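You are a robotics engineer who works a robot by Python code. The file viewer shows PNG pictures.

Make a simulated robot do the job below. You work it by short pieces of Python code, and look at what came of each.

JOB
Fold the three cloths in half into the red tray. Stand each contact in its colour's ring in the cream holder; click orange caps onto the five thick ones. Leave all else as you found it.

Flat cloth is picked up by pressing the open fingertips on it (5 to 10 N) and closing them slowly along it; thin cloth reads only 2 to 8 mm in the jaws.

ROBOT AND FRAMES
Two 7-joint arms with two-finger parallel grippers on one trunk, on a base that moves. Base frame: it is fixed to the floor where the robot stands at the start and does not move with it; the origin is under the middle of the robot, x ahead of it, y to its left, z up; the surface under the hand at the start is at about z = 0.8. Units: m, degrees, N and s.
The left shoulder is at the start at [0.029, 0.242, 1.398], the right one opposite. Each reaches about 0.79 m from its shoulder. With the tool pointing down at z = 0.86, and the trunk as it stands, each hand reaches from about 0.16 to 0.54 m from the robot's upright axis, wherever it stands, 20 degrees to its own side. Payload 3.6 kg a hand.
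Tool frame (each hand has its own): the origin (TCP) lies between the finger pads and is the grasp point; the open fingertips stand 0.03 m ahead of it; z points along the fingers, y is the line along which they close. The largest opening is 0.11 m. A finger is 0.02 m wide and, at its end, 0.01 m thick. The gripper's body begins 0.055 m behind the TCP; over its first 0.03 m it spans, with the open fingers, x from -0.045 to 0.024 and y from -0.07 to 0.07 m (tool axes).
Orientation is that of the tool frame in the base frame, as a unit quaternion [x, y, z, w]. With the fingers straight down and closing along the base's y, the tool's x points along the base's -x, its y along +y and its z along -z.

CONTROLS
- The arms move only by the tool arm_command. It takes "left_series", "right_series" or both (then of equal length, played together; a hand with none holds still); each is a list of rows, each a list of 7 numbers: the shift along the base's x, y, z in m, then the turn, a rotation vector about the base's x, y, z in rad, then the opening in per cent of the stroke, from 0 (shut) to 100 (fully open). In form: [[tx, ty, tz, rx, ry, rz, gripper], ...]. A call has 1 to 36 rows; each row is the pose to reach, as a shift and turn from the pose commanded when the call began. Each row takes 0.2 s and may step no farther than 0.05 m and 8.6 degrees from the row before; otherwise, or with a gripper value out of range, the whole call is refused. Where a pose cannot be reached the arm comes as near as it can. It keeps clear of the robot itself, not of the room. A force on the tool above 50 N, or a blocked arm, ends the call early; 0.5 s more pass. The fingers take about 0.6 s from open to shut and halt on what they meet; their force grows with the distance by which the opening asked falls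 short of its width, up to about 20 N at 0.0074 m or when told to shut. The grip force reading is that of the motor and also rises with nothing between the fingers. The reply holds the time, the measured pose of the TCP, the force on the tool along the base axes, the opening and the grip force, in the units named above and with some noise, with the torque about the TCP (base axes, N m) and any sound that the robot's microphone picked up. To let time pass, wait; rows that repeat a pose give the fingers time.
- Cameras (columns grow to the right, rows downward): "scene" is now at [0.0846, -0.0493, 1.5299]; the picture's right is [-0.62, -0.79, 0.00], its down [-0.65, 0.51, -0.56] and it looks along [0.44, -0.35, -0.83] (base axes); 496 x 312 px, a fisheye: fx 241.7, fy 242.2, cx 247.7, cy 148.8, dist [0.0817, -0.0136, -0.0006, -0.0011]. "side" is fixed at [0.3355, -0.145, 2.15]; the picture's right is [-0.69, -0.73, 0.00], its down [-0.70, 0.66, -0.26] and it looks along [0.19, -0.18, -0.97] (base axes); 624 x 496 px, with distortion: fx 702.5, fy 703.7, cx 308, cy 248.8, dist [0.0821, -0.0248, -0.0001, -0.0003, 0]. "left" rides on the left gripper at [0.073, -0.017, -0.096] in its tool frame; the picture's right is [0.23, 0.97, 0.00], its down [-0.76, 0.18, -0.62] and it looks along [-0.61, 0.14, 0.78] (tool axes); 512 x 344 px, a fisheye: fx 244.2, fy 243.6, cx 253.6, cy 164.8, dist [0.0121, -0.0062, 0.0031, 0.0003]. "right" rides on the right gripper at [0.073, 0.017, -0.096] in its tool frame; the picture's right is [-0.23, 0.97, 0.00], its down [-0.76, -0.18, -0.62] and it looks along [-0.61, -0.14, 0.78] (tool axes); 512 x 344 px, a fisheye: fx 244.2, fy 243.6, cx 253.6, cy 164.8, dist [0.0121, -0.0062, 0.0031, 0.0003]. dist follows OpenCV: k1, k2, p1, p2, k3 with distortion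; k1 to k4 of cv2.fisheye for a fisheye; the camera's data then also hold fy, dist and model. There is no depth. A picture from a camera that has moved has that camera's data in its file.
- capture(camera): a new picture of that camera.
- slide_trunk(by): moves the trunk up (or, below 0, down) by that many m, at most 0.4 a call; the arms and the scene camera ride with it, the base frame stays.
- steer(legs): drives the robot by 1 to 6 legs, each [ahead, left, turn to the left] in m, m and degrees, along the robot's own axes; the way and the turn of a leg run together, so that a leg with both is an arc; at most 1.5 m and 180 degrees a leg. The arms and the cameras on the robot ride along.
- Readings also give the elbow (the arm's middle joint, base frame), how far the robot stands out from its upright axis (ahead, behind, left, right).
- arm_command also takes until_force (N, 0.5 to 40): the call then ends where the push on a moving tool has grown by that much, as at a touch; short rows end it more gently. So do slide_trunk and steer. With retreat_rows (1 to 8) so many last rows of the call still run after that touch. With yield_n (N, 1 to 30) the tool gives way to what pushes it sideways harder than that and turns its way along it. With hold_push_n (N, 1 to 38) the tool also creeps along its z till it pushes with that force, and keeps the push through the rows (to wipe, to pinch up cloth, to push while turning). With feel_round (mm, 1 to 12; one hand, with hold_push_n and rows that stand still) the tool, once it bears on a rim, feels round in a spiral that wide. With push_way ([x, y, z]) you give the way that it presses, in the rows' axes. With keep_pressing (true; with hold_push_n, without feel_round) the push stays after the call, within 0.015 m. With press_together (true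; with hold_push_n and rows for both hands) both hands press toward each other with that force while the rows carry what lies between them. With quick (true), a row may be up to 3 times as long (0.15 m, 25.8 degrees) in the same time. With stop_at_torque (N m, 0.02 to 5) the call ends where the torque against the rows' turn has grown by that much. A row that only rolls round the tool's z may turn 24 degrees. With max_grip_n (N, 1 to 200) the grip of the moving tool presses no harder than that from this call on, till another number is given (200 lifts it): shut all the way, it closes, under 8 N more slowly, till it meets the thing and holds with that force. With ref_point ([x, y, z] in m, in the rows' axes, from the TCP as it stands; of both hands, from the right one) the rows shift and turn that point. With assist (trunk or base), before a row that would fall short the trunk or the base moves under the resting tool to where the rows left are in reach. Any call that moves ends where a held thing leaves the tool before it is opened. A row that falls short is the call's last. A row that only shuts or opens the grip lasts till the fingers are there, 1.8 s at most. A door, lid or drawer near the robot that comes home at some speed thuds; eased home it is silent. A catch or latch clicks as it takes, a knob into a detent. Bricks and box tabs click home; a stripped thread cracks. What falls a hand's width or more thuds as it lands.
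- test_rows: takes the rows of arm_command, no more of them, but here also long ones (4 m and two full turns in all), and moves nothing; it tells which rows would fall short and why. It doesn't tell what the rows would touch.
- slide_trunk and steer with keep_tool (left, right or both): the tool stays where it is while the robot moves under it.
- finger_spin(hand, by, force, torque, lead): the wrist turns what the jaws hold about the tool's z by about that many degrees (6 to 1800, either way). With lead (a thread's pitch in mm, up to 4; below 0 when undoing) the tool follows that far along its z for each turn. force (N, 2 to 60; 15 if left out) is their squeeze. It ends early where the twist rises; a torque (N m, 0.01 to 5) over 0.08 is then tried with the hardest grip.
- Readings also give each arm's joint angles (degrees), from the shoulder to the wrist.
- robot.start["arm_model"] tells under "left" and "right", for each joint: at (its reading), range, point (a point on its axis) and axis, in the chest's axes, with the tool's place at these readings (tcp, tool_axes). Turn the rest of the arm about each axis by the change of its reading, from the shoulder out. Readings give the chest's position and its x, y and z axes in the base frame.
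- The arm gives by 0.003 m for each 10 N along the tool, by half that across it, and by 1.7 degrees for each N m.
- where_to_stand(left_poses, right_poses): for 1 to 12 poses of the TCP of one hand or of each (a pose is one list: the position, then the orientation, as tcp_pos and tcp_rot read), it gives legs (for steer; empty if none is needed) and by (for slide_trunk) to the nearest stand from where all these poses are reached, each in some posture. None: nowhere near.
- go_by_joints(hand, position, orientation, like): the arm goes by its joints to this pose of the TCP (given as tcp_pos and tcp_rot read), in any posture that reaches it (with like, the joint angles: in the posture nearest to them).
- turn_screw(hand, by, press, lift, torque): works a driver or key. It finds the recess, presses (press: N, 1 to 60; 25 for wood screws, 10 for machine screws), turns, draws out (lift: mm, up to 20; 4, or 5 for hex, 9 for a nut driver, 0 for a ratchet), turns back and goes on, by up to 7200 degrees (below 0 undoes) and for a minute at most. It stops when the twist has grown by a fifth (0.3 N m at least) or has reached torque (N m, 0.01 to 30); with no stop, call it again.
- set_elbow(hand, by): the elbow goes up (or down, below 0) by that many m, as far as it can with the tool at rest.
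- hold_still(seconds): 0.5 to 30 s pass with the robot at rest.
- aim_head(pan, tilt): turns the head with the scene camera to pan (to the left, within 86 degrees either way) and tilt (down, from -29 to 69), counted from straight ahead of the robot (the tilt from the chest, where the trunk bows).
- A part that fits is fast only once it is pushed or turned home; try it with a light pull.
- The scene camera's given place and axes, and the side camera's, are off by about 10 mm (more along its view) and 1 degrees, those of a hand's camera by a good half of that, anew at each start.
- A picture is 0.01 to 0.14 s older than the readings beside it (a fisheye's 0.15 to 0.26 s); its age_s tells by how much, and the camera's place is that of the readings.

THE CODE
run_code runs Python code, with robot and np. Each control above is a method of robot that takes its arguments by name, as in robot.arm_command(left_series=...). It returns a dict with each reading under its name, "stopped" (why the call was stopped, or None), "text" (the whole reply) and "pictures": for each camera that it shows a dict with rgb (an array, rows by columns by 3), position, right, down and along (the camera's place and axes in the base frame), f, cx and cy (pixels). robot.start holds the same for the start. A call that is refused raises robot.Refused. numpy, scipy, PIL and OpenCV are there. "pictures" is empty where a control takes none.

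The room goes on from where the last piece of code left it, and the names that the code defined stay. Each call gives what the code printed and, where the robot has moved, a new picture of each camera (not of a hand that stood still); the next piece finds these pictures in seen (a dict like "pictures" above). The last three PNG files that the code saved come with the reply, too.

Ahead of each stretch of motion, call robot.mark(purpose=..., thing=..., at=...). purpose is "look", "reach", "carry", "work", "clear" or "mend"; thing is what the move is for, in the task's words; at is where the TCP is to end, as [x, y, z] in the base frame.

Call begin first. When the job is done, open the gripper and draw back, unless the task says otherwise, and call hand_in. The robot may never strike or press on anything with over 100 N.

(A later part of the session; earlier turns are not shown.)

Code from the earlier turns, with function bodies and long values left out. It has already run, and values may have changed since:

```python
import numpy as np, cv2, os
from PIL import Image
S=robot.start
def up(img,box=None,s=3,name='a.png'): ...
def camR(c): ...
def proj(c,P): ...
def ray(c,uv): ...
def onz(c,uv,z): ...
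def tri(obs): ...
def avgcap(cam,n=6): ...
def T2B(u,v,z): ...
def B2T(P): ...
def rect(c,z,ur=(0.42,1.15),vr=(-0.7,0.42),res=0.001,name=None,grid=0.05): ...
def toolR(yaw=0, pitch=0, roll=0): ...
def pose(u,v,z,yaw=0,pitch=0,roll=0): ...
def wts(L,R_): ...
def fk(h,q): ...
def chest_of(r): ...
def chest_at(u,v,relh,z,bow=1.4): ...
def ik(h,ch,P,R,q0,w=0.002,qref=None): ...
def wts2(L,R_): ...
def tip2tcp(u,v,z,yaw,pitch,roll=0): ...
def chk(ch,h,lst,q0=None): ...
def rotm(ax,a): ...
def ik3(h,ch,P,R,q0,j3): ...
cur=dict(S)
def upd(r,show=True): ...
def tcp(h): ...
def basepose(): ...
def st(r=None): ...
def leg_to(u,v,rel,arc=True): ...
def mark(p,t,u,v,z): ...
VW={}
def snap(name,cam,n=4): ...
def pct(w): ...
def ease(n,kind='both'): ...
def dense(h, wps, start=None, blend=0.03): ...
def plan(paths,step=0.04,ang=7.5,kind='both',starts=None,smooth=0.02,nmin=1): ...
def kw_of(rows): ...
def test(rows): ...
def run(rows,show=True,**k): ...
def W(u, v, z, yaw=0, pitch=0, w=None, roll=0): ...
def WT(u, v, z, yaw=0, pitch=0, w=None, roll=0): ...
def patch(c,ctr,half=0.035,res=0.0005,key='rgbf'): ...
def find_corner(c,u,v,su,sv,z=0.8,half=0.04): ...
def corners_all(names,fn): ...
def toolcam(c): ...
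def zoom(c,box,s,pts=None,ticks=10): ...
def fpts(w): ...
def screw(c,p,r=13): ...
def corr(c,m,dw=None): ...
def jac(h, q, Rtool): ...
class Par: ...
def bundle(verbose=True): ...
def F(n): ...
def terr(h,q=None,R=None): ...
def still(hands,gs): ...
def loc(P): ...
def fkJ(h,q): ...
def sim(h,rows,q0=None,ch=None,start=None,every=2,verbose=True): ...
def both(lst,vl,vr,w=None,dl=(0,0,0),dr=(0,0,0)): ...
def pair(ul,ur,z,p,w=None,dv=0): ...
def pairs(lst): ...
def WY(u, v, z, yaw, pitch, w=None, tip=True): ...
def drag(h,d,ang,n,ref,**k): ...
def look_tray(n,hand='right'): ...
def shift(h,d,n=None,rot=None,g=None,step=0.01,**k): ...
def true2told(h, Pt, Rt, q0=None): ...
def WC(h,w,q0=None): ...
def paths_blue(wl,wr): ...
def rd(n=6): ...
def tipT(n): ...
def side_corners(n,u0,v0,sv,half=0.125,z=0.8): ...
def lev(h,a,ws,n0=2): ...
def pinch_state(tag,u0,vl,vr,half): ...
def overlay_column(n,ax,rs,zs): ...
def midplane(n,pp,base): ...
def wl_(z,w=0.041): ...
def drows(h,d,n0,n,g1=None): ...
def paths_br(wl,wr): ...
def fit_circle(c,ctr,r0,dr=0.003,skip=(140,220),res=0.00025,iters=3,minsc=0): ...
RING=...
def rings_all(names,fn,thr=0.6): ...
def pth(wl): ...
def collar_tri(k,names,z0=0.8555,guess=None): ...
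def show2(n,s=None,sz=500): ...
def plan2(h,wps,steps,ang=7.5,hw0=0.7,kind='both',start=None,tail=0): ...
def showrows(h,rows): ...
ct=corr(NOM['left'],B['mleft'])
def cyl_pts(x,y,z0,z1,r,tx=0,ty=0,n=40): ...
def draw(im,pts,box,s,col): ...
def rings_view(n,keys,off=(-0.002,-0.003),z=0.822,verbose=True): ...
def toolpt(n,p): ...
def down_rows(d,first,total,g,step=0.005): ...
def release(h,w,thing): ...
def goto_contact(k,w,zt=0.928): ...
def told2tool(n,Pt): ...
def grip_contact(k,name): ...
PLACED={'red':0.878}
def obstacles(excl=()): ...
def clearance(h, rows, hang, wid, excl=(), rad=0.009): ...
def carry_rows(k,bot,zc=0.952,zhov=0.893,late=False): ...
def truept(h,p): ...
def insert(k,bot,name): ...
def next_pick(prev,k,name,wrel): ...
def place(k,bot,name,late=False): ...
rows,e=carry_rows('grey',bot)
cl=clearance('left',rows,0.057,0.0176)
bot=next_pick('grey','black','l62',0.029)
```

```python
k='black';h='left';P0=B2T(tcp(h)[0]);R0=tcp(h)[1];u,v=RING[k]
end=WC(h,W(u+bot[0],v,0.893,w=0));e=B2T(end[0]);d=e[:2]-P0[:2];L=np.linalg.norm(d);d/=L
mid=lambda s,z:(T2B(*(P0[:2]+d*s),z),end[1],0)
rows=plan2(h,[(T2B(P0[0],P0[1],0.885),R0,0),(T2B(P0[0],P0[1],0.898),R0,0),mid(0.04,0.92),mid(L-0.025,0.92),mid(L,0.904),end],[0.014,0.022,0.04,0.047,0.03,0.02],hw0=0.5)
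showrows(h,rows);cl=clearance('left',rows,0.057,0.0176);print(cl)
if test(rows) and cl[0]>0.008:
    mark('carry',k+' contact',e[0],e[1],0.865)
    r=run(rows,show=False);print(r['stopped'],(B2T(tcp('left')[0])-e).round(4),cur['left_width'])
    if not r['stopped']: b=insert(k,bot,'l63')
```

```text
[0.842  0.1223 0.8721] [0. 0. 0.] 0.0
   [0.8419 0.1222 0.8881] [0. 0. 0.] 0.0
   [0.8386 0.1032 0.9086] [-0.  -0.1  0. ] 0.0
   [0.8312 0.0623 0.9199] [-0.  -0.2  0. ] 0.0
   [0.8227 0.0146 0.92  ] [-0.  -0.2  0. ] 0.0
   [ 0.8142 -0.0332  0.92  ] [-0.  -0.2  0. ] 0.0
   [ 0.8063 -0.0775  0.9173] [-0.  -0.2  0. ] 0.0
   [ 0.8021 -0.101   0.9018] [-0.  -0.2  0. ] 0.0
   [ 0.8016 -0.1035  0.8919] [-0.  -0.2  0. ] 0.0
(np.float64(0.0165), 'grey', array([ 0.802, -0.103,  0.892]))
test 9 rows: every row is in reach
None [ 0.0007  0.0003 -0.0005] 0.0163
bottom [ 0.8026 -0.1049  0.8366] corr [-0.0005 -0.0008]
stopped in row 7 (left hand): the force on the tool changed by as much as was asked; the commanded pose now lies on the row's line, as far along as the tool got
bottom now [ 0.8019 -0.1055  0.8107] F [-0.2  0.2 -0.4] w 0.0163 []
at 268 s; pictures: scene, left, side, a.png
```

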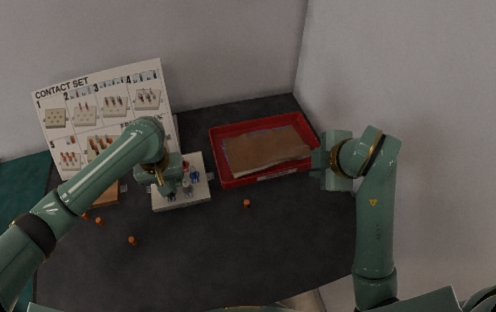

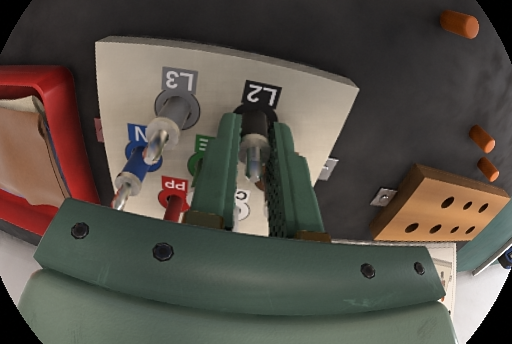

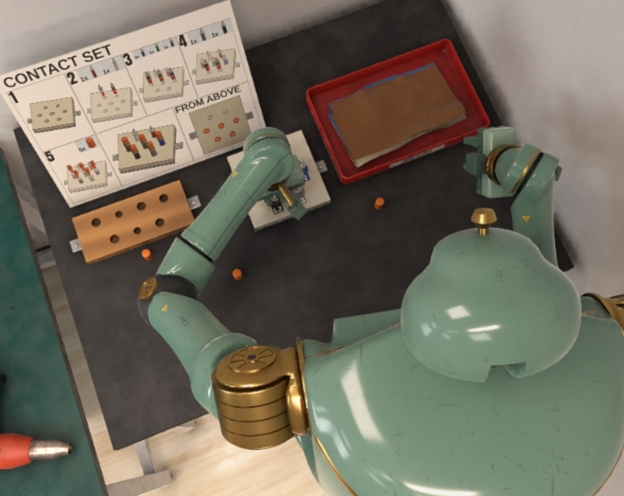

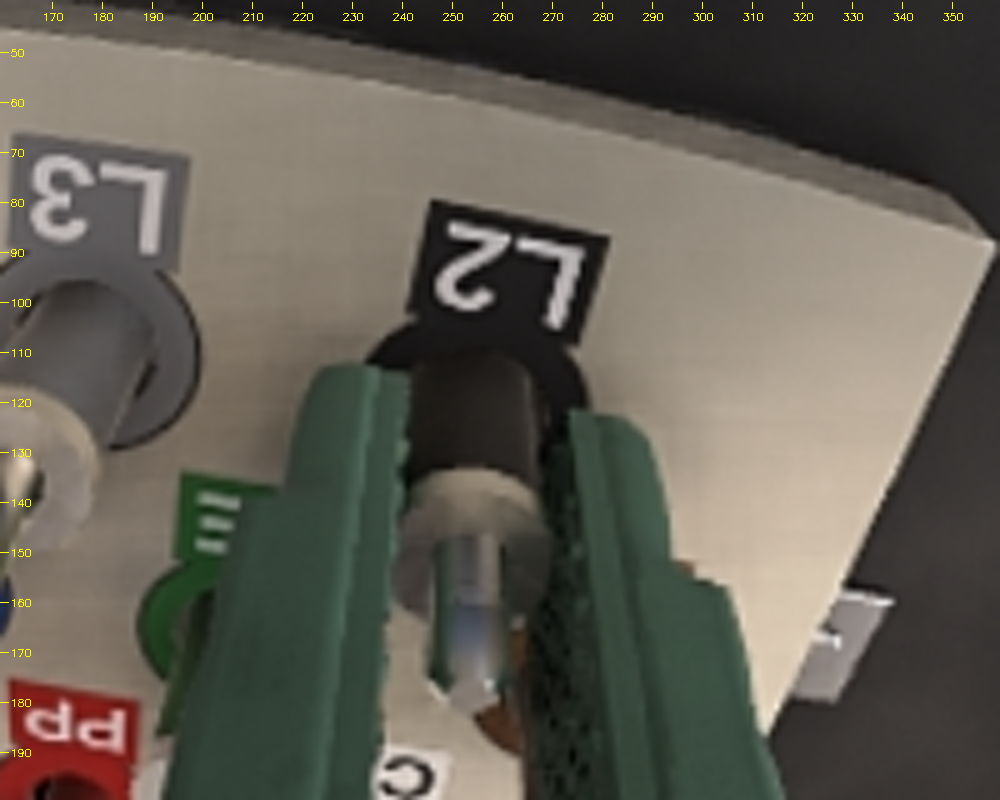

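```python
CAP={'c1':(0.7917,0.1636),'c2':(0.7631,0.112),'c3':(0.695,0.007),'c4':(0.50,0.003),'c5':(0.72,-0.295)}
snap('s64','side',6)
ims=[];res={}
for k,(u,v) in CAP.items():
    row=[]
    for n in VW:
        if VW[n]['cam']=='scene': continue
        if VW[n]['cam']=='side' and n not in('s1','s3','s43','s64'): continue
        c=F(n);p=proj(c,T2B(u,v,0.8245)[None])[0];H_,W_=c['rgb'].shape[:2]
        if not(12<p[0]<W_-12 and 12<p[1]<H_-12): continue
        px=c['rgb'][int(p[1]),int(p[0])].astype(int)
        if not(px[0]>120 and px[0]>1.5*px[1] and px[1]>1.3*px[2]): continue
        P,r_,fr,vis=fit_circle(c,(u,v,0.8245),0.0078,dr=0.003,skip=None)
        dist=np.linalg.norm(np.array(c['position'])-T2B(u,v,0.8245));el=np.degrees(np.arcsin((c['position'][2]-0.8245)/dist))
        if fr>0.4:
            print(k,n,B2T(np.array(P)).round(4),round(r_,4),round(fr,2),'dist',round(dist,2),'elev',round(el))
            vis=cv2.resize(vis,(150,150));cv2.putText(vis,k+n,(2,12),0,0.45,(255,255,0),1);row.append(vis);res[(k,n)]=(P,r_,fr)
    row=row[:10]+[np.zeros((150,150,3),np.uint8)]*(10-len(row[:10]));ims.append(np.hstack(row))
Image.fromarray(np.vstack(ims)).save('a.png')
```

```text
c1 s1 [0.791  0.1638 0.8245] 0.008 0.7 dist 1.4 elev 71
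c1 l1 [0.7908 0.1636 0.8245] 0.0074 0.67 dist 0.46 elev 41
c1 r1 [0.7895 0.1631 0.8245] 0.0081 0.5 dist 0.58 elev 29
c1 l2 [0.7909 0.1638 0.8245] 0.0078 0.75 dist 0.38 elev 49
c1 r2 [0.7908 0.1641 0.8245] 0.0077 0.73 dist 0.39 elev 49
c1 s3 [0.791  0.1638 0.8245] 0.008 0.68 dist 1.4 elev 71
c1 l3 [0.7916 0.1636 0.8245] 0.008 0.67 dist 0.29 elev 32
c1 r3 [0.7911 0.1641 0.8245] 0.0079 0.6 dist 0.3 elev 32
c1 s43 [0.791  0.1638 0.8245] 0.008 0.68 dist 1.4 elev 71
c1 l51 [0.7914 0.1631 0.8245] 0.0076 0.87 dist 0.13 elev 80
c1 l52 [0.7917 0.1636 0.8245] 0.0078 0.88 dist 0.13 elev 79
c1 l62 [0.7918 0.1634 0.8245] 0.0077 0.9 dist 0.14 elev 64
c1 l63 [0.7903 0.1647 0.8245] 0.0075 0.8 dist 0.32 elev 24
c1 s64 [0.791  0.1638 0.8245] 0.0079 0.75 dist 1.4 elev 71
c2 s1 [0.7631 0.1117 0.8245] 0.0078 0.63 dist 1.38 elev 72
c2 l1 [0.7631 0.1116 0.8245] 0.0078 0.68 dist 0.43 elev 45
c2 r1 [0.763  0.1113 0.8245] 0.008 0.58 dist 0.52 elev 32
c2 r2 [0.7632 0.1124 0.8245] 0.0077 0.68 dist 0.35 elev 55
c2 r3 [0.7633 0.1122 0.8245] 0.0078 0.8 dist 0.26 elev 39
c2 r4 [0.7621 0.1118 0.8245] 0.0079 0.72 dist 0.23 elev 27
c2 s43 [0.763  0.1117 0.8245] 0.0078 0.72 dist 1.38 elev 72
c2 l63 [0.7627 0.1126 0.8245] 0.0074 0.77 dist 0.27 elev 29
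c3 s1 [0.6923 0.0118 0.8245] 0.0077 0.8 dist 1.36 elev 76
c3 r1 [0.6919 0.0115 0.8245] 0.0077 0.65 dist 0.42 elev 41
c3 l18 [0.6919 0.0068 0.8245] 0.008 0.42 dist 0.14 elev 46
c3 l19 [0.6948 0.0073 0.8245] 0.0094 0.42 dist 0.14 elev 44
c3 l20 [0.6945 0.0035 0.8245] 0.0092 0.5 dist 0.14 elev 44
c3 l21 [0.6944 0.0102 0.8245] 0.0096 0.5 dist 0.14 elev 44
c4 s1 [0.5013 0.0082 0.8245] 0.0078 0.78 dist 1.33 elev 84
c4 l1 [0.5019 0.0071 0.8245] 0.0084 0.65 dist 0.31 elev 75
c4 r1 [0.5018 0.0075 0.8245] 0.0084 0.77 dist 0.37 elev 48
c4 s3 [0.5014 0.0081 0.8245] 0.0078 0.78 dist 1.33 elev 84
c4 l22 [0.5017 0.0076 0.8245] 0.0077 0.82 dist 0.15 elev 42
c4 r24 [0.4997 0.0057 0.8245] 0.0053 0.6 dist 0.45 elev 33
c5 s1 [ 0.7229 -0.2963  0.8245] 0.0096 0.43 dist 1.4 elev 71
c5 r1 [ 0.7245 -0.2983  0.8245] 0.0077 0.8 dist 0.36 elev 51
c5 s3 [ 0.7228 -0.2962  0.8245] 0.0097 0.47 dist 1.4 elev 71
c5 r5 [ 0.7197 -0.2948  0.8245] 0.008 0.47 dist 0.26 elev 78
c5 r18 [ 0.7238 -0.2982  0.8245] 0.0078 0.82 dist 0.16 elev 41
c5 r19 [ 0.7246 -0.2986  0.8245] 0.0078 0.82 dist 0.16 elev 38
c5 r20 [ 0.7239 -0.2976  0.8245] 0.007 0.83 dist 0.16 elev 39
c5 r21 [ 0.7245 -0.2985  0.8245] 0.0079 0.82 dist 0.16 elev 39
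c5 r23 [ 0.7247 -0.2984  0.8245] 0.0078 0.83 dist 0.16 elev 39
c5 r24 [ 0.7231 -0.293   0.8245] 0.0076 0.53 dist 0.26 elev 71
c5 l40 [ 0.7196 -0.2948  0.8245] 0.0036 0.58 dist 0.17 elev 37
c5 l41 [ 0.7197 -0.2944  0.8245] 0.0037 0.58 dist 0.17 elev 36
c5 l42 [ 0.7197 -0.2946  0.8245] 0.0036 0.6 dist 0.17 elev 35
c5 s43 [ 0.7221 -0.2966  0.8245] 0.0101 0.42 dist 1.4 elev 71
c5 s64 [ 0.7221 -0.2951  0.8245] 0.0095 0.52 dist 1.4 elev 71
at 268 s; pictures: a.png
```

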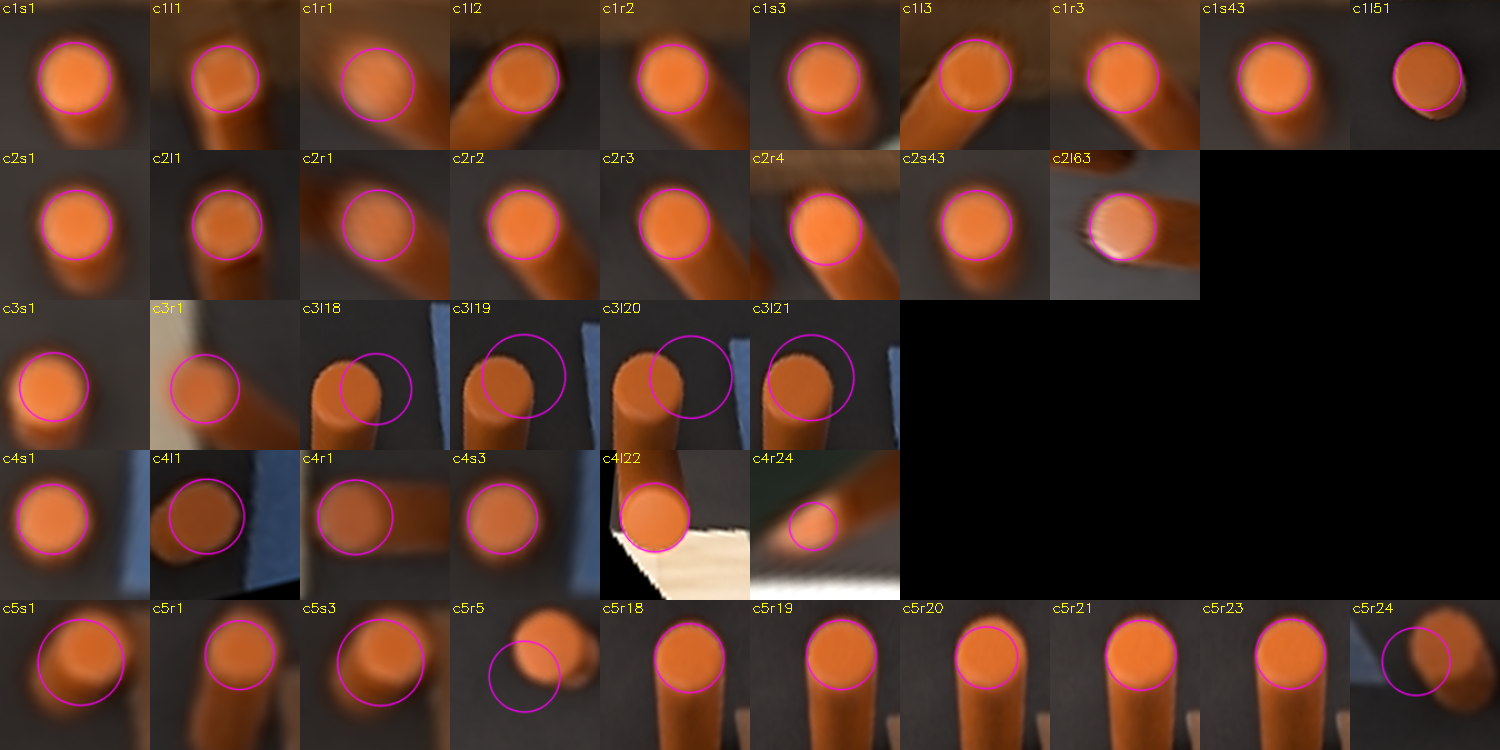

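```python
CAP.update({'c3':(0.692,0.0125),'c4':(0.5015,0.008),'c5':(0.7245,-0.2985)})
row=[]
for k,(u,v) in CAP.items():
    for n in ['s1','s43','s64','l63','l61','l40','l21']:
        c=F(n);p=proj(c,T2B(u,v,0.8245)[None])[0];H_,W_=c['rgb'].shape[:2]
        if not(8<p[0]<W_-8 and 8<p[1]<H_-8): continue
        px=c['rgb'][int(p[1]),int(p[0])].astype(int)
        if not(px[0]>100 and px[0]>1.3*px[1]): continue
        P,r_,fr,vis=fit_circle(c,(u,v,0.8245),0.0078,dr=0.0015,skip=None)
        print(k,n,B2T(np.array(P)).round(4),round(r_,4),round(fr,2))
# pins in l59 (green and blue stand free)
c=F('l59');box=(40,80,200,200);im=zoom(c,box,7)
for k in('green','blue'):
    u,v=RING[k]
    a=np.linspace(0,2*np.pi,40)
    for z,r_,col in((0.8565,0.0088,(0,255,255)),(0.8565,0.003,(0,255,255)),(0.877,0.003,(255,0,255))):
        draw(im,proj(c,np.array([T2B(u+r_*np.cos(t),v+r_*np.sin(t),z) for t in a])),box,7,col)
Image.fromarray(im).save('a.png')
Image.fromarray(zoom(c,box,7)).save('b.png')
```

```text
c1 s1 [0.791  0.1638 0.8245] 0.0079 0.87
c1 s43 [0.7911 0.1639 0.8245] 0.0079 0.8
c1 s64 [0.791  0.164  0.8245] 0.0078 0.78
c1 l63 [0.7903 0.1647 0.8245] 0.0074 0.9
c2 s1 [0.7632 0.1118 0.8245] 0.0078 0.7
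c2 s43 [0.7629 0.1117 0.8245] 0.0078 0.73
c2 l63 [0.7626 0.1126 0.8245] 0.0073 0.87
c3 s1 [0.6912 0.0135 0.8245] 0.0078 0.78
c3 s64 [0.6911 0.0134 0.8245] 0.0082 0.63
c3 l63 [0.6911 0.013  0.8245] 0.008 0.88
c3 l61 [0.6921 0.0135 0.8245] 0.0066 0
c3 l21 [0.6919 0.0132 0.8245] 0.0077 0.87
c4 s1 [0.5015 0.0081 0.8245] 0.0078 0.8
c4 s43 [0.5015 0.0093 0.8245] 0.0082 0.6
c4 l21 [0.5016 0.0078 0.8245] 0.0077 0
c5 s1 [ 0.7262 -0.2988  0.8245] 0.0078 0.78
c5 s43 [ 0.7257 -0.2987  0.8245] 0.0077 0.73
c5 s64 [ 0.7263 -0.299   0.8245] 0.008 0.7
c5 l40 [ 0.7267 -0.3001  0.8245] 0.0078 0.9
at 268 s; pictures: a.png, b.png
```

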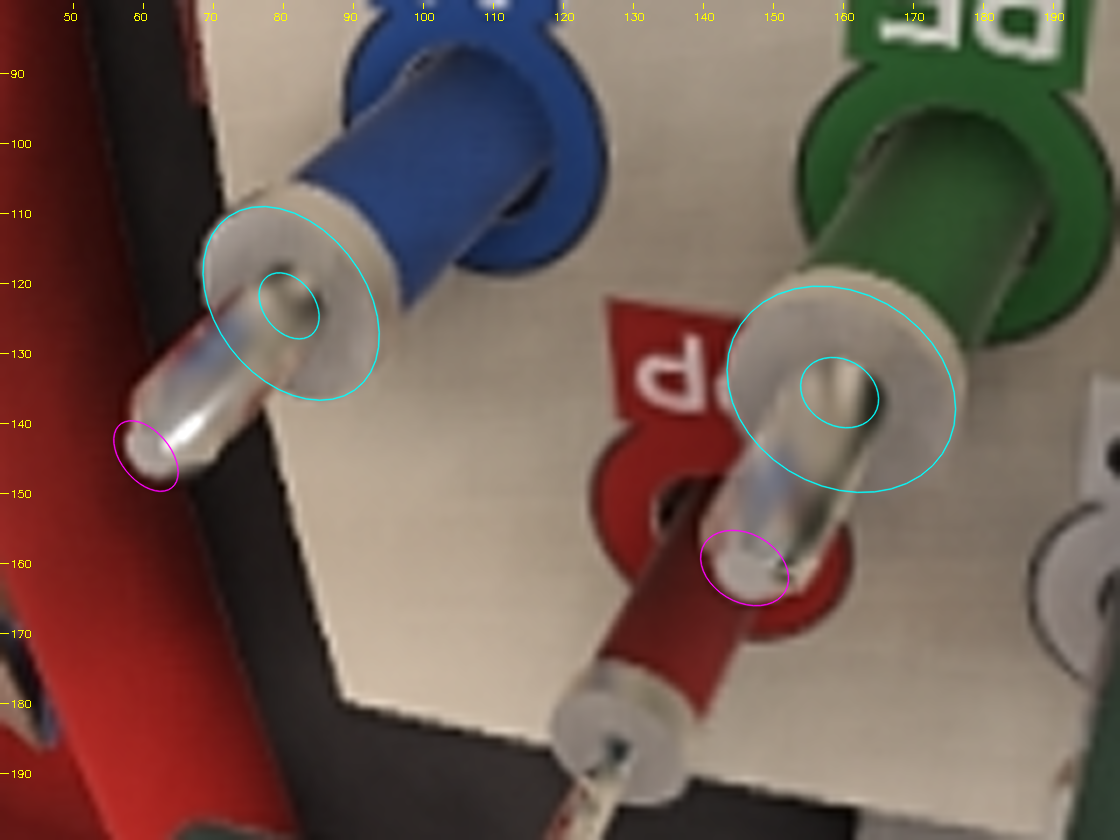

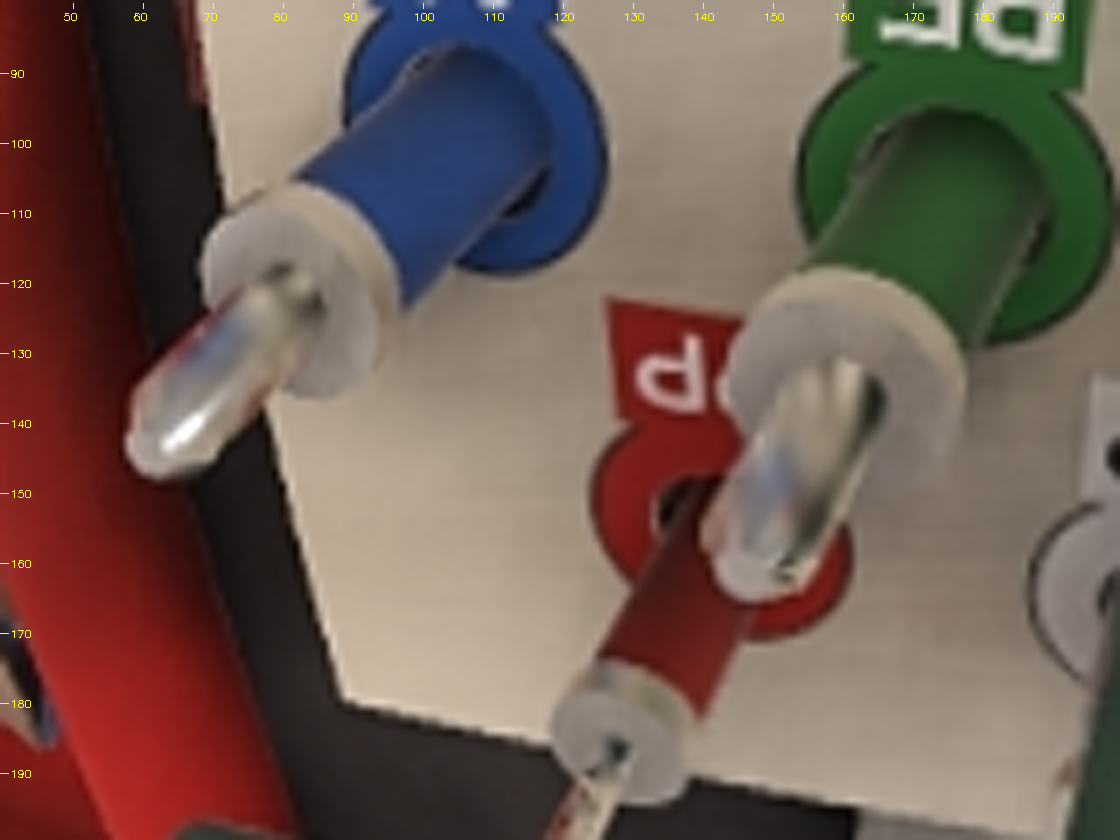

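```python
CAP={'c1':(0.7917,0.1636),'c2':(0.7636,0.1117),'c3':(0.6917,0.0132),'c4':(0.5017,0.0078),'c5':(0.7266,-0.2995)}
for k,(u,v) in CAP.items():
    for yaw in ([0] if k!='c4' else [0,-30,-60,30]):
        P0=B2T(tcp('left')[0])
        wps=[W(P0[0],P0[1],0.92,w=0.03),W(u,v,0.90,yaw,w=0.03),W(u,v,0.836,yaw,w=0.03)]
        rows=plan2('left',wps,[0.03,0.045,0.03])
        print(k,yaw);test(rows);q,el=sim('left',rows['left'],verbose=False);print('   q',q.round(0),'elbow',el[-1].round(3))
```

```text
c1 0
test 11 rows: every row is in reach
   q [ 16.  60. -29.  93.  86. -92.  57.] elbow [0.538 0.278 1.105]
c2 0
test 10 rows: every row is in reach
   q [ 15.  59. -33. 102.  83. -94.  69.] elbow [0.535 0.274 1.098]
c3 0
test 9 rows: every row is in reach
   q [  16.   53.  -45.  118.   76. -103.   93.] elbow [0.536 0.253 1.072]
c4 0
test 12 rows: left hand would fall short: row 8, 9, 10, 11 (row 8: joint 4 at its end (1 is at the shoulder); short by 0.03 m and 0.0 degrees; another posture of the arm reaches the last pose; with assist the robot looks for a place from which the rows are in reach)
   q [  44.   61. -113.  141.   45.  -89.  135.] elbow [0.58  0.268 1.127]
c4 -30
test 12 rows: left hand would fall short: row 8, 9, 10, 11 (row 8: joint 4 at its end (1 is at the shoulder); short by 0.03 m and 3.0 degrees; another posture of the arm reaches the last pose; with assist the robot looks for a place from which the rows are in reach)
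   q [  44.   61. -114.  141.   45.  -89.  105.] elbow [0.58  0.268 1.127]
c4 -60
test 13 rows: left hand would fall short: row 9, 10, 11, 12 (row 9: joint 4 at its end (1 is at the shoulder); short by 0.038 m and 7.0 degrees; another posture of the arm reaches the last pose; with assist the robot looks for a place from which the rows are in reach)
   q [  47.   61. -117.  141.   45.  -89.   77.] elbow [0.587 0.264 1.129]
c4 30
test 12 rows: left hand would fall short: row 8, 9, 10, 11 (row 8: joint 4 at its end (1 is at the shoulder); short by 0.03 m and 3.0 degrees; another posture of the arm reaches the last pose; with assist the robot looks for a place from which the rows are in reach)
   q [  44.   61. -113.  141.   45.  -90.  165.] elbow [0.579 0.268 1.126]
c5 0
test 10 rows: every row is in reach
   q [  45.    2.  -66.   76.   74. -113.  111.] elbow [ 0.628 -0.027  1.036]
at 268 s; pictures: scene, side
```

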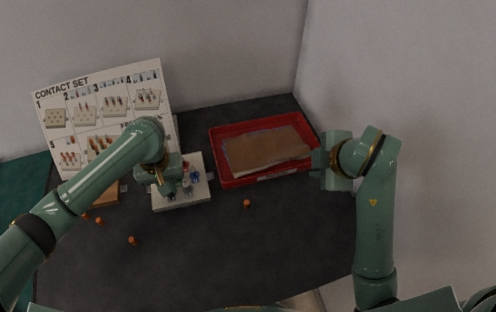

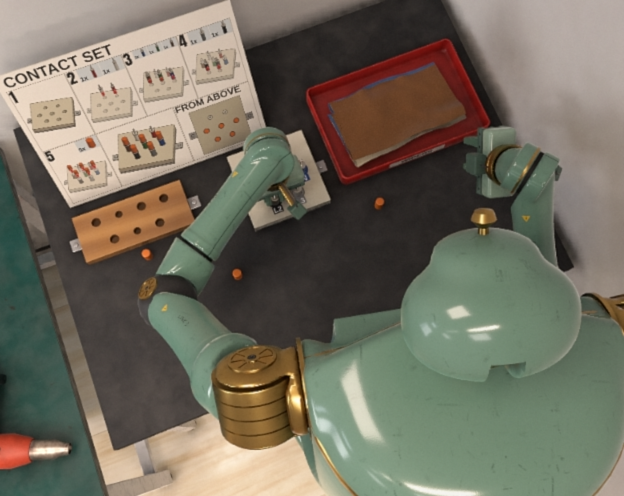

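```python
def goto_cap(k,zup,w=0.03,zt=None,yaw=0):
    h='left';P0=B2T(tcp(h)[0]);R0=tcp(h)[1];u,v=CAP[k]
    end=WC(h,W(u,v,0.836,yaw,w=w));e=B2T(end[0]);d=e[:2]-P0[:2];L=np.linalg.norm(d);d/=L
    mid=lambda s,z:(T2B(*(P0[:2]+d*s),z),end[1],pct(w))
    zt=zt or zup+0.01
    wps=[(T2B(P0[0],P0[1],zup),R0,None),(T2B(*(P0[:2]+d*0.025),zt),R0,None),mid(min(0.10,L-0.045),zt-0.003),mid(L-0.02,0.89),mid(L,0.872),end]
    return plan2(h,wps,[0.025,0.035,0.047,0.047,0.025,0.018],hw0=0.5),e
release('left',0.029,'black contact');PLACED['black']=0.878
rows,e=goto_cap('c3',0.912)
showrows('left',rows);cl=clearance('left',rows,0,0.03,excl=('black',));print(cl)
if test(rows) and cl[0]>0.004:
    mark('reach','orange cap',*e)
    r=run(rows);print('err',(B2T(tcp('left')[0])-e).round(4))
    snap('l65','left',3)
    Image.fromarray(zoom(F('l65'),(180,60,330,190),7)).save('a.png')
```

```text
[ 0.8019 -0.1039  0.8808] [0. 0. 0.] 26.4
   [ 0.8007 -0.1025  0.9062] [0. 0. 0.] 26.4
   [ 0.7816 -0.0821  0.9203] [-0. -0. -0.] 26.4
   [ 0.7492 -0.0474  0.9199] [-0.1 -0.  -0. ] 27.0
   [ 0.7188 -0.0148  0.9043] [-0.2 -0.1 -0. ] 27.3
   [0.698  0.0074 0.8816] [-0.2 -0.1 -0. ] 27.3
   [0.6907 0.0152 0.8636] [-0.2 -0.1 -0. ] 27.3
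   [0.6907 0.0153 0.8448] [-0.2 -0.1 -0. ] 27.3
   [0.6907 0.0153 0.8354] [-0.2 -0.1 -0. ] 27.3
(np.float64(0.0099), 'grey', array([ 0.802, -0.104,  0.881]))
test 9 rows: every row is in reach
  * left joints allow a turn about the tool's z of : [270.0, -80.0]
t 270.7 base [  0.328  -0.195 -12.2  ] chest [ 0.357 -0.198  1.27 ] bow 4.8 out [0.46, 0.32, 0.56, 0.3]
  left tcp [0.69   0.0145 0.836 ] z [-0.001  0.006 -1.   ] x [-1.     0.002  0.001] w 0.0294 gf 0.1 F [ 0.1 -0.1  0.3] 
      elbow [0.537 0.254 1.075] q [16.7, 53.6, -45.9, 118.3, 76.2, -102.3, 93.3]
  right tcp [ 0.7042 -0.4573  0.981 ] z [ 0.543  0.003 -0.84 ] x [-0.216 -0.966 -0.143] w 0.0354 gf 0.0 F [ 0.5  0.2 -0.2] 
      elbow [ 0.376 -0.444  0.959] q [8.7, -0.3, -8.4, 130.7, 137.2, 127.2, 57.3]
err [-0.0007 -0.0007  0.0006]
at 271 s; pictures: scene, left, side, a.png
```

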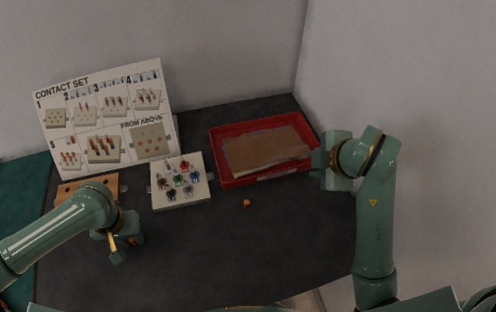

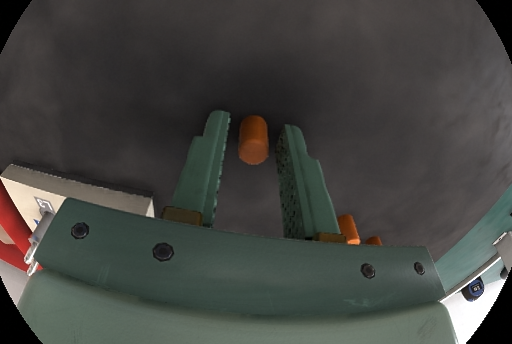

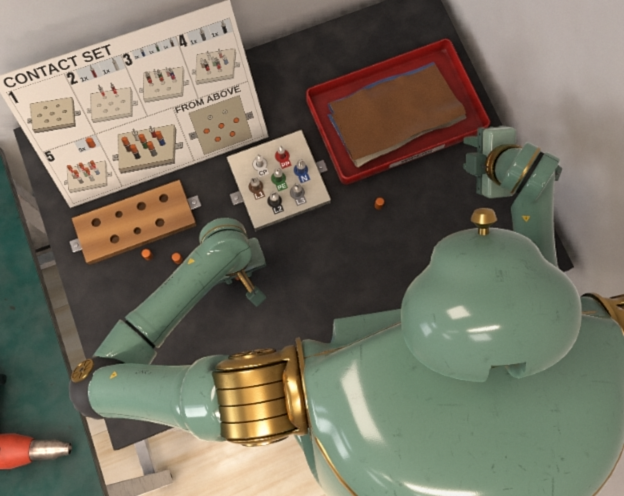

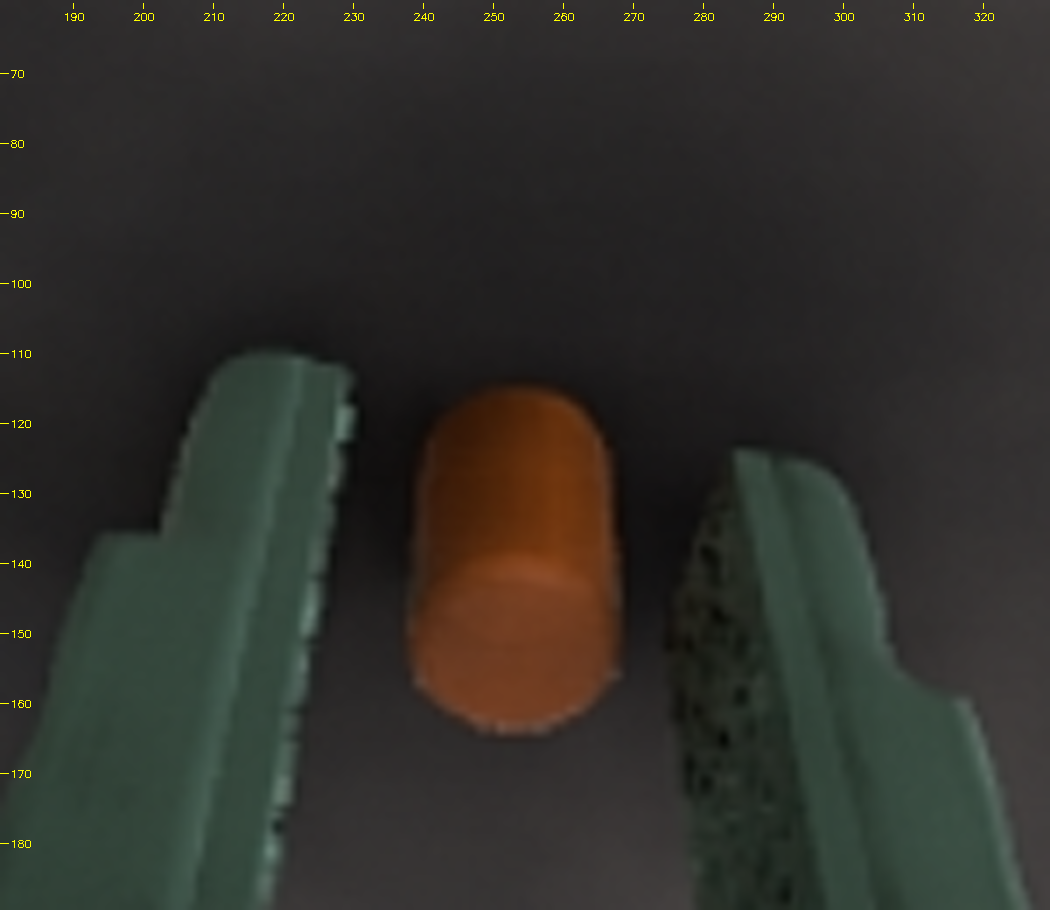

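```python
r=run(still(['left'],[0,0]),show=False)
print('w',cur['left_width'],'gf',cur['left_finger_force'],'F',B2T(cur['left_ft_force']).round(1),r.get('stopped'))
snap('l66','left',6);c=F('l66')
top=told2tool('l66',(*CAP['c3'],0.8245));botc=told2tool('l66',(*CAP['c3'],0.800));print(top.round(4),botc.round(4))
box=(220,100,290,180);im=zoom(c,box,11)
draw(im,proj(ct,cyl_pts(top[0],0,top[2],0.06,0.0078)[0]),box,11,(0,255,255))
draw(im,proj(ct,cyl_pts(botc[0],0,botc[2],0.06,0.0078)[0]),box,11,(255,255,0))
Image.fromarray(im).save('a.png')
g=c['rgbf'][100:180,251:256].mean(1)
for i,p in enumerate(g): print(100+i,p.round(0),end=' | ')
```

```text
w 0.015 gf 20.2 F [-0.1 -0.   0.1] None
[-0.0011 -0.      0.0112] [-0.0011 -0.      0.0357]
100 [30. 29. 29.] | 101 [30. 29. 29.] | 102 [30. 29. 29.] | 103 [30. 29. 29.] | 104 [30. 28. 28.] | 105 [29. 28. 28.] | 106 [30. 28. 28.] | 107 [30. 28. 28.] | 108 [28. 27. 27.] | 109 [27. 26. 26.] | 110 [26. 24. 25.] | 111 [25. 23. 24.] | 112 [24. 22. 22.] | 113 [22. 20. 20.] | 114 [21. 19. 20.] | 115 [21. 18. 18.] | 116 [25. 17. 14.] | 117 [37. 20.  9.] | 118 [62. 33. 16.] | 119 [66. 31.  9.] | 120 [69. 32.  8.] | 121 [69. 32.  8.] | 122 [68. 31.  7.] | 123 [69. 32.  7.] | 124 [71. 33.  9.] | 125 [72. 34.  9.] | 126 [73. 34.  8.] | 127 [73. 34.  8.] | 128 [73. 33.  7.] | 129 [74. 34.  8.] | 130 [74. 34.  8.] | 131 [74. 34.  8.] | 132 [75. 34.  8.] | 133 [75. 34.  8.] | 134 [77. 36.  9.] | 135 [77. 36.  8.] | 136 [78. 36.  9.] | 137 [79. 37.  9.] | 138 [81. 38. 11.] | 139 [84. 40. 12.] | 140 [85. 40. 11.] | 141 [89. 42. 13.] | 142 [98. 48. 19.] | 143 [101.  52.  24.] | 144 [97. 51. 26.] | 145 [89. 47. 25.] | 146 [81. 43. 23.] | 147 [79. 43. 25.] | 148 [78. 43. 26.] | 149 [77. 43. 26.] | 150 [78. 44. 28.] | 151 [78. 45. 29.] | 152 [75. 43. 27.]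 | 153 [75. 43. 27.] | 154 [74. 42. 27.] | 155 [75. 43. 27.] | 156 [76. 43. 27.] | 157 [76. 43. 27.] | 158 [76. 44. 27.] | 159 [77. 44. 27.] | 160 [79. 44. 27.] | 161 [80. 45. 28.] | 162 [82. 46. 29.] | 163 [83. 46. 29.] | 164 [84. 47. 29.] | 165 [87. 51. 35.] | 166 [95. 67. 54.] | 167 [63. 47. 40.] | 168 [47. 40. 38.] | 169 [45. 42. 42.] | 170 [46. 43. 43.] | 171 [47. 45. 44.] | 172 [47. 45. 45.] | 173 [48. 45. 45.] | 174 [49. 45. 45.] | 175 [49. 46. 46.] | 176 [50. 47. 46.] | 177 [50. 48. 47.] | 178 [50. 47. 47.] | 179 [50. 47. 47.] |
at 271 s; pictures: scene, left, side, a.png
```

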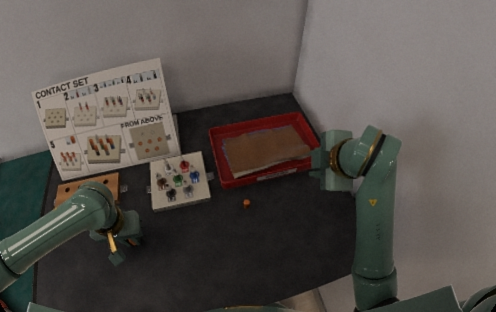

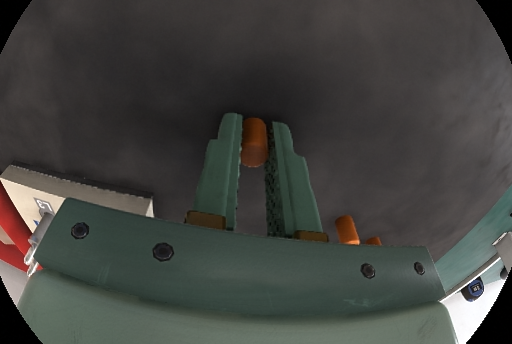

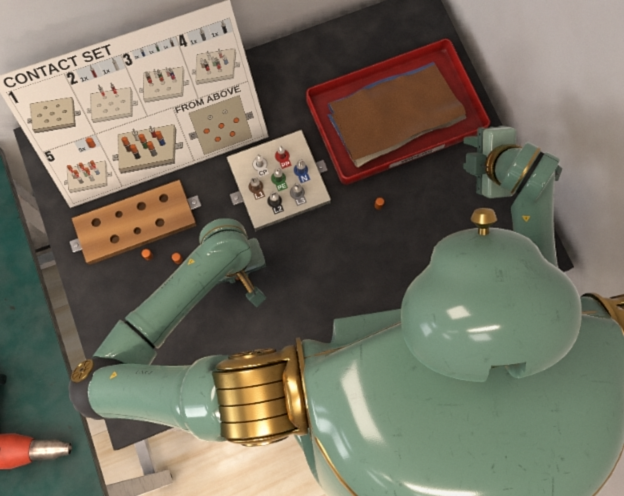

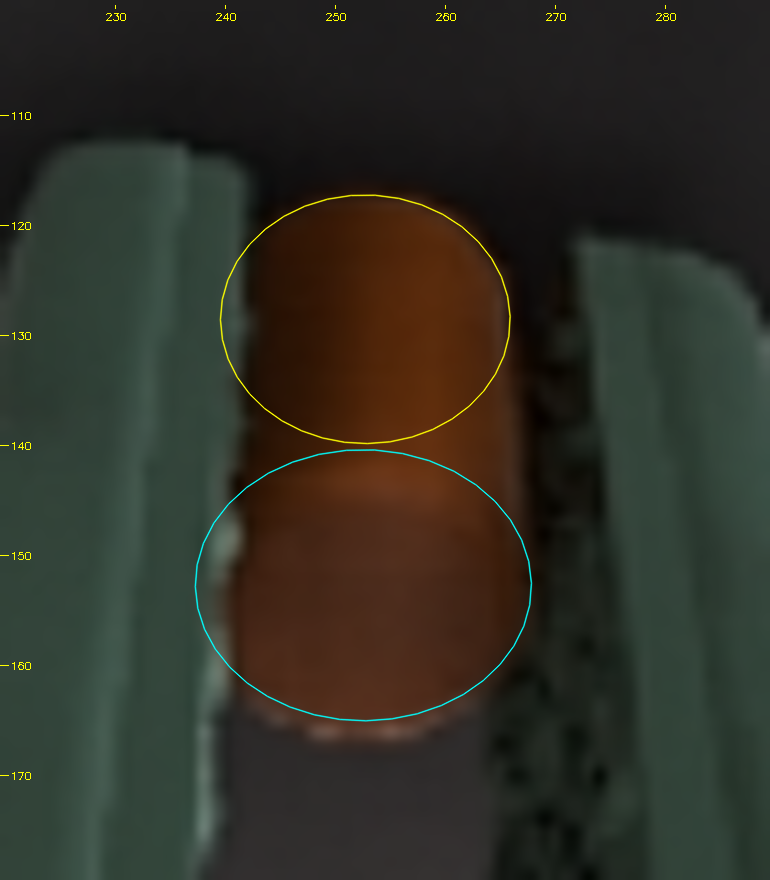

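```python
def cap_in_hand(name):
    c=F(name);g=c['rgbf'][105:180,251:256].mean(1);rr=g[:,0]-g[:,2]
    ref=np.median(rr[18:24]);i=np.argmax(rr>0.5*ref);y0=105+i-1+(0.5*ref-rr[i-1])/(rr[i]-rr[i-1])
    ref=np.median(rr[48:56]);j=len(rr)-1-np.argmax(rr[::-1]>0.5*ref);y1=105+j+(rr[j]-0.5*ref)/(rr[j]-rr[j+1])
    return y0,y1
def cap_offset(name):
    y0,y1=cap_in_hand(name);zb=told2tool(name,(*tipT(name)[:2],0.800))[2]
    from scipy.optimize import brentq
    xb=brentq(lambda x:proj(ct,cyl_pts(x,0,zb,0.06,0.0081,n=120)[0])[:,1].min()-y0,-0.01,0.01)
    xt=brentq(lambda x:proj(ct,cyl_pts(x,0,zb-0.0255,0.06,0.0081,n=120)[0])[:,1].max()-y1,-0.01,0.01)
    print('edges',round(y0,2),round(y1,2),'x bottom',round(xb,4),'x top',round(xt,4),'z bottom',round(zb,4))
    return np.array([xb,0.0002,zb])
cb=cap_offset('l66')
PIN=0.8765;ZCOL=0.8565
def carry_cap_rows(k,cb,zc=0.933):
    h='left';P0=B2T(tcp(h)[0]);R0=tcp(h)[1];u,v=RING[k]
    end=WC(h,W(u+cb[0],v,PIN+cb[2]+0.008,w=0));e=B2T(end[0]);d=e[:2]-P0[:2];L=np.linalg.norm(d);d/=L
    mid=lambda s,z:(T2B(*(P0[:2]+d*s),z),end[1],0)
    return h,P0,R0,end,e,L,mid
h,P0,R0,end,e,L,mid=carry_cap_rows('brown',cb)
rows=plan2(h,[(T2B(P0[0],P0[1],0.855),R0,0),mid(0.04,0.895),mid(L-0.075,0.932),mid(L-0.015,0.932),end],[0.02,0.04,0.045,0.04,0.018],hw0=0.5)
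showrows(h,rows);cl=clearance(h,rows,cb[2],0.016,excl=('brown',));print(cl)
if test(rows) and cl[0]>0.008:
    mark('carry','orange cap',*e)
    r=run(rows,show=False);print(r['stopped'],(B2T(tcp('left')[0])-e).round(4),cur['left_width'])
    upd(robot.hold_still(seconds=0.5),False)
    snap('l67','left',6);c=F('l67');print('cap bottom',truept('left',cb).round(4),cap_in_hand('l67'))
    box=(200,60,310,180);im=zoom(c,box,8);u,v=RING['brown'];a=np.linspace(0,2*np.pi,40)
    for z,r_,col in((ZCOL,0.0088,(0,255,255)),(PIN,0.0023,(255,0,255))):
        draw(im,proj(c,np.array([T2B(u+r_*np.cos(t),v+r_*np.sin(t),z) for t in a])),box,8,col)
    Image.fromarray(im).save('a.png')
```

```text
edges 117.23 166.94 x bottom -0.0014 x top -0.0013 z bottom 0.0357
   [0.6898 0.0151 0.8464] [0. 0. 0.] 0.0
   [0.7017 0.0077 0.8692] [-0.  0.  0.] 0.0
   [ 0.7256 -0.0072  0.8949] [-0.1  0.   0. ] 0.0
   [ 0.7554 -0.0257  0.9167] [-0.1  0.   0. ] 0.0
   [ 0.7866 -0.0452  0.9311] [-0.1  0.   0. ] 0.0
   [ 0.8178 -0.0645  0.9317] [-0.1  0.   0. ] 0.0
   [ 0.8362 -0.076   0.9246] [-0.1  0.   0. ] 0.0
   [ 0.8416 -0.0793  0.9191] [-0.1  0.   0. ] 0.0
(np.float64(0.0205), 'green', array([ 0.842, -0.079,  0.919]))
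test 8 rows: every row is in reach
None [ 0.001  -0.0007  0.0009] 0.015
cap bottom [ 0.844  -0.0818  0.8852] (np.float64(116.6409837603569), np.float64(168.30430269241333))
at 274 s; pictures: scene, left, side, a.png
```

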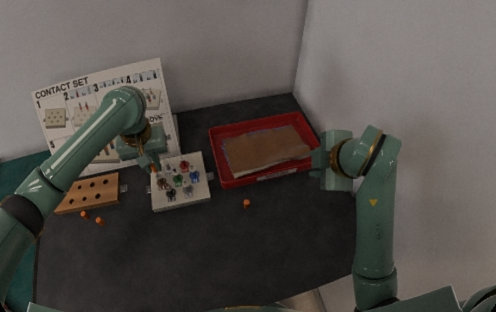

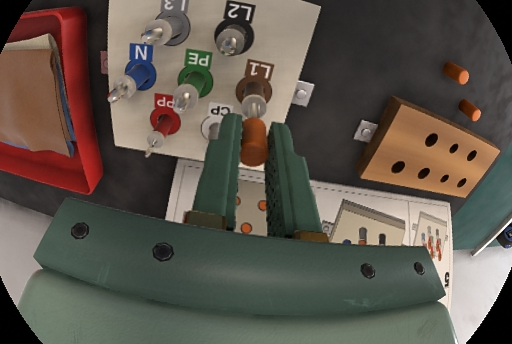

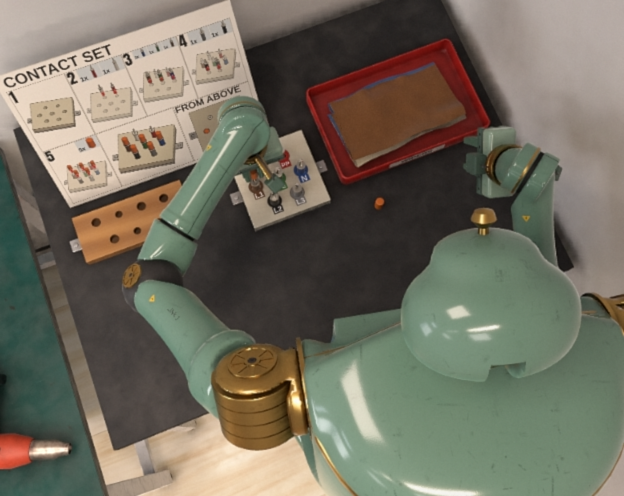

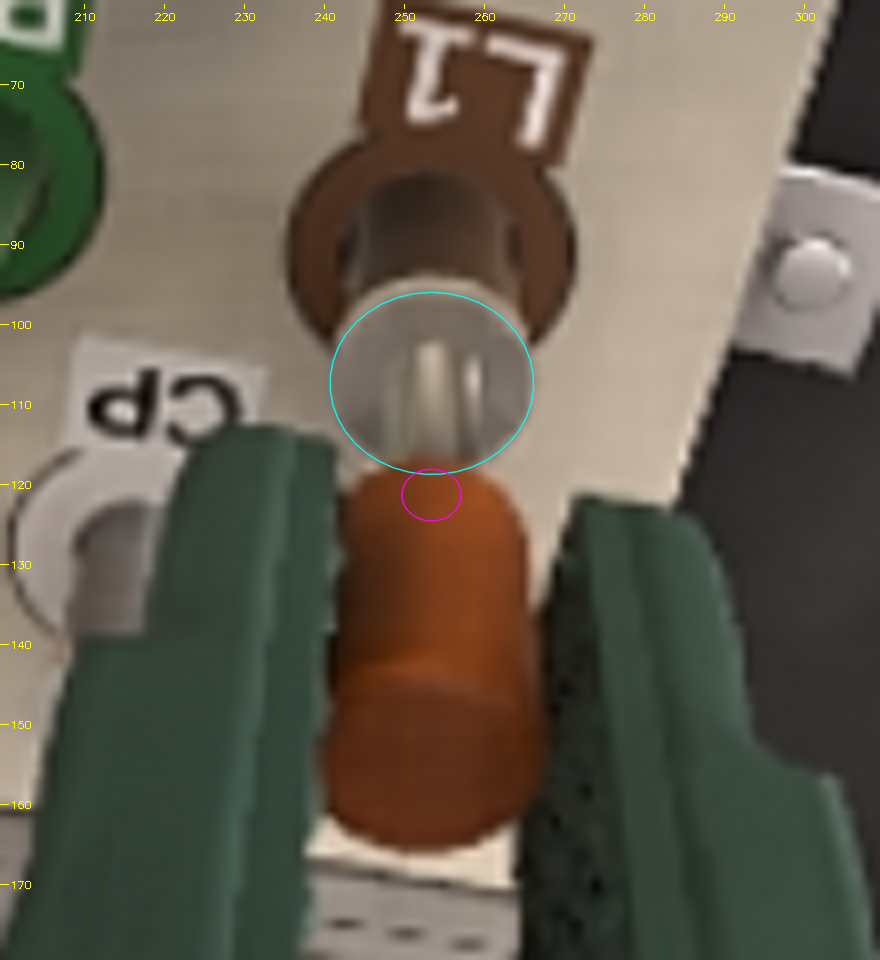

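```python
def extras(r): return {k:v for k,v in r.items() if k not in S and 'joints allow' not in k}
b=truept('left',cb);d=np.array(RING['brown'])-b[:2];print(d)
mark('work','orange cap',*RING['brown'],ZCOL+cb[2])
r=run({'left':down_rows(d,0.005,b[2]-ZCOL+0.004,0,0.004)},until_force=5,show=False)
print(r['text'])
print('cap bottom',truept('left',cb).round(4),'F',B2T(cur['left_ft_force']).round(1))
snap('l68','left',4);print(cap_in_hand('l68'));Image.fromarray(zoom(F('l68'),(200,60,310,180),8)).save('a.png')
```

```text
[-0.0006  0.0002]
time: 276.3
left_tcp_pos: [0.7514, -0.388, 0.8936]
left_tcp_rot: [0.191, 0.982, 0.004, 0.0]
left_ft_force: [-0.1, 0.5, 1.4]
left_wrist_torque: [-0.03, 0.01, 0.0]
left_width: 0.015
left_finger_force: 19.9
left_joint angles: [45.1, 31.1, -48.6, 89.2, 89.7, -120.3, 92.9]
left_elbow: [0.6499, -0.119, 1.068]
right_tcp_pos: [0.4826, -0.6868, 0.9809]
right_tcp_rot: [-0.429, 0.858, -0.211, 0.189]
right_ft_force: [0.0, 0.1, 0.0]
right_wrist_torque: [0.01, 0.01, -0.01]
right_width: 0.0354
right_finger_force: 0.0
right_joint angles: [8.8, -0.3, -8.4, 130.8, 137.1, 127.4, 57.3]
right_elbow: [0.1831, -0.5519, 0.958]
left joints allow a turn about the tool's z of: [260.0, -80.0]
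trunk travel left (down, up): [-0.383, 0.381]
robot x, y, heading: [0.2314, -0.3035, -34.1]
stands out: [0.53, 0.32, 0.46, 0.3]
chest position: [0.2569, -0.3173, 1.269]
chest axes: [[0.8261, -0.5572, -0.0839], [0.5592, 0.829, 0.0], [0.0695, -0.047, 0.9965]]
head pan, tilt: [-3.1, 52.1]
stopped in row 8 (left hand): the force on the tool changed by as much as was asked; the commanded pose now lies on the row's line, as far along as the tool got
cap bottom [ 0.8439 -0.0817  0.8589] F [-0.3  0.4  1.4]
Traceback (most recent call last):
  File "code127", line 7, in <module>
    snap('l68','left',4);print(cap_in_hand('l68'));Image.fromarray(zoom(F('l68'),(200,60,310,180),8)).save('a.png')
                               ~~~~~~~~~~~^^^^^^^
  File "code126", line 4, in cap_in_hand
    ref=np.median(rr[48:56]);j=len(rr)-1-np.argmax(rr[::-1]>0.5*ref);y1=105+j+(rr[j]-0.5*ref)/(rr[j]-rr[j+1])
                                                                                                     ~~^^^^^
IndexError: index 75 is out of bounds for axis 0 with size 75
at 276 s; pictures: scene, left, side
```

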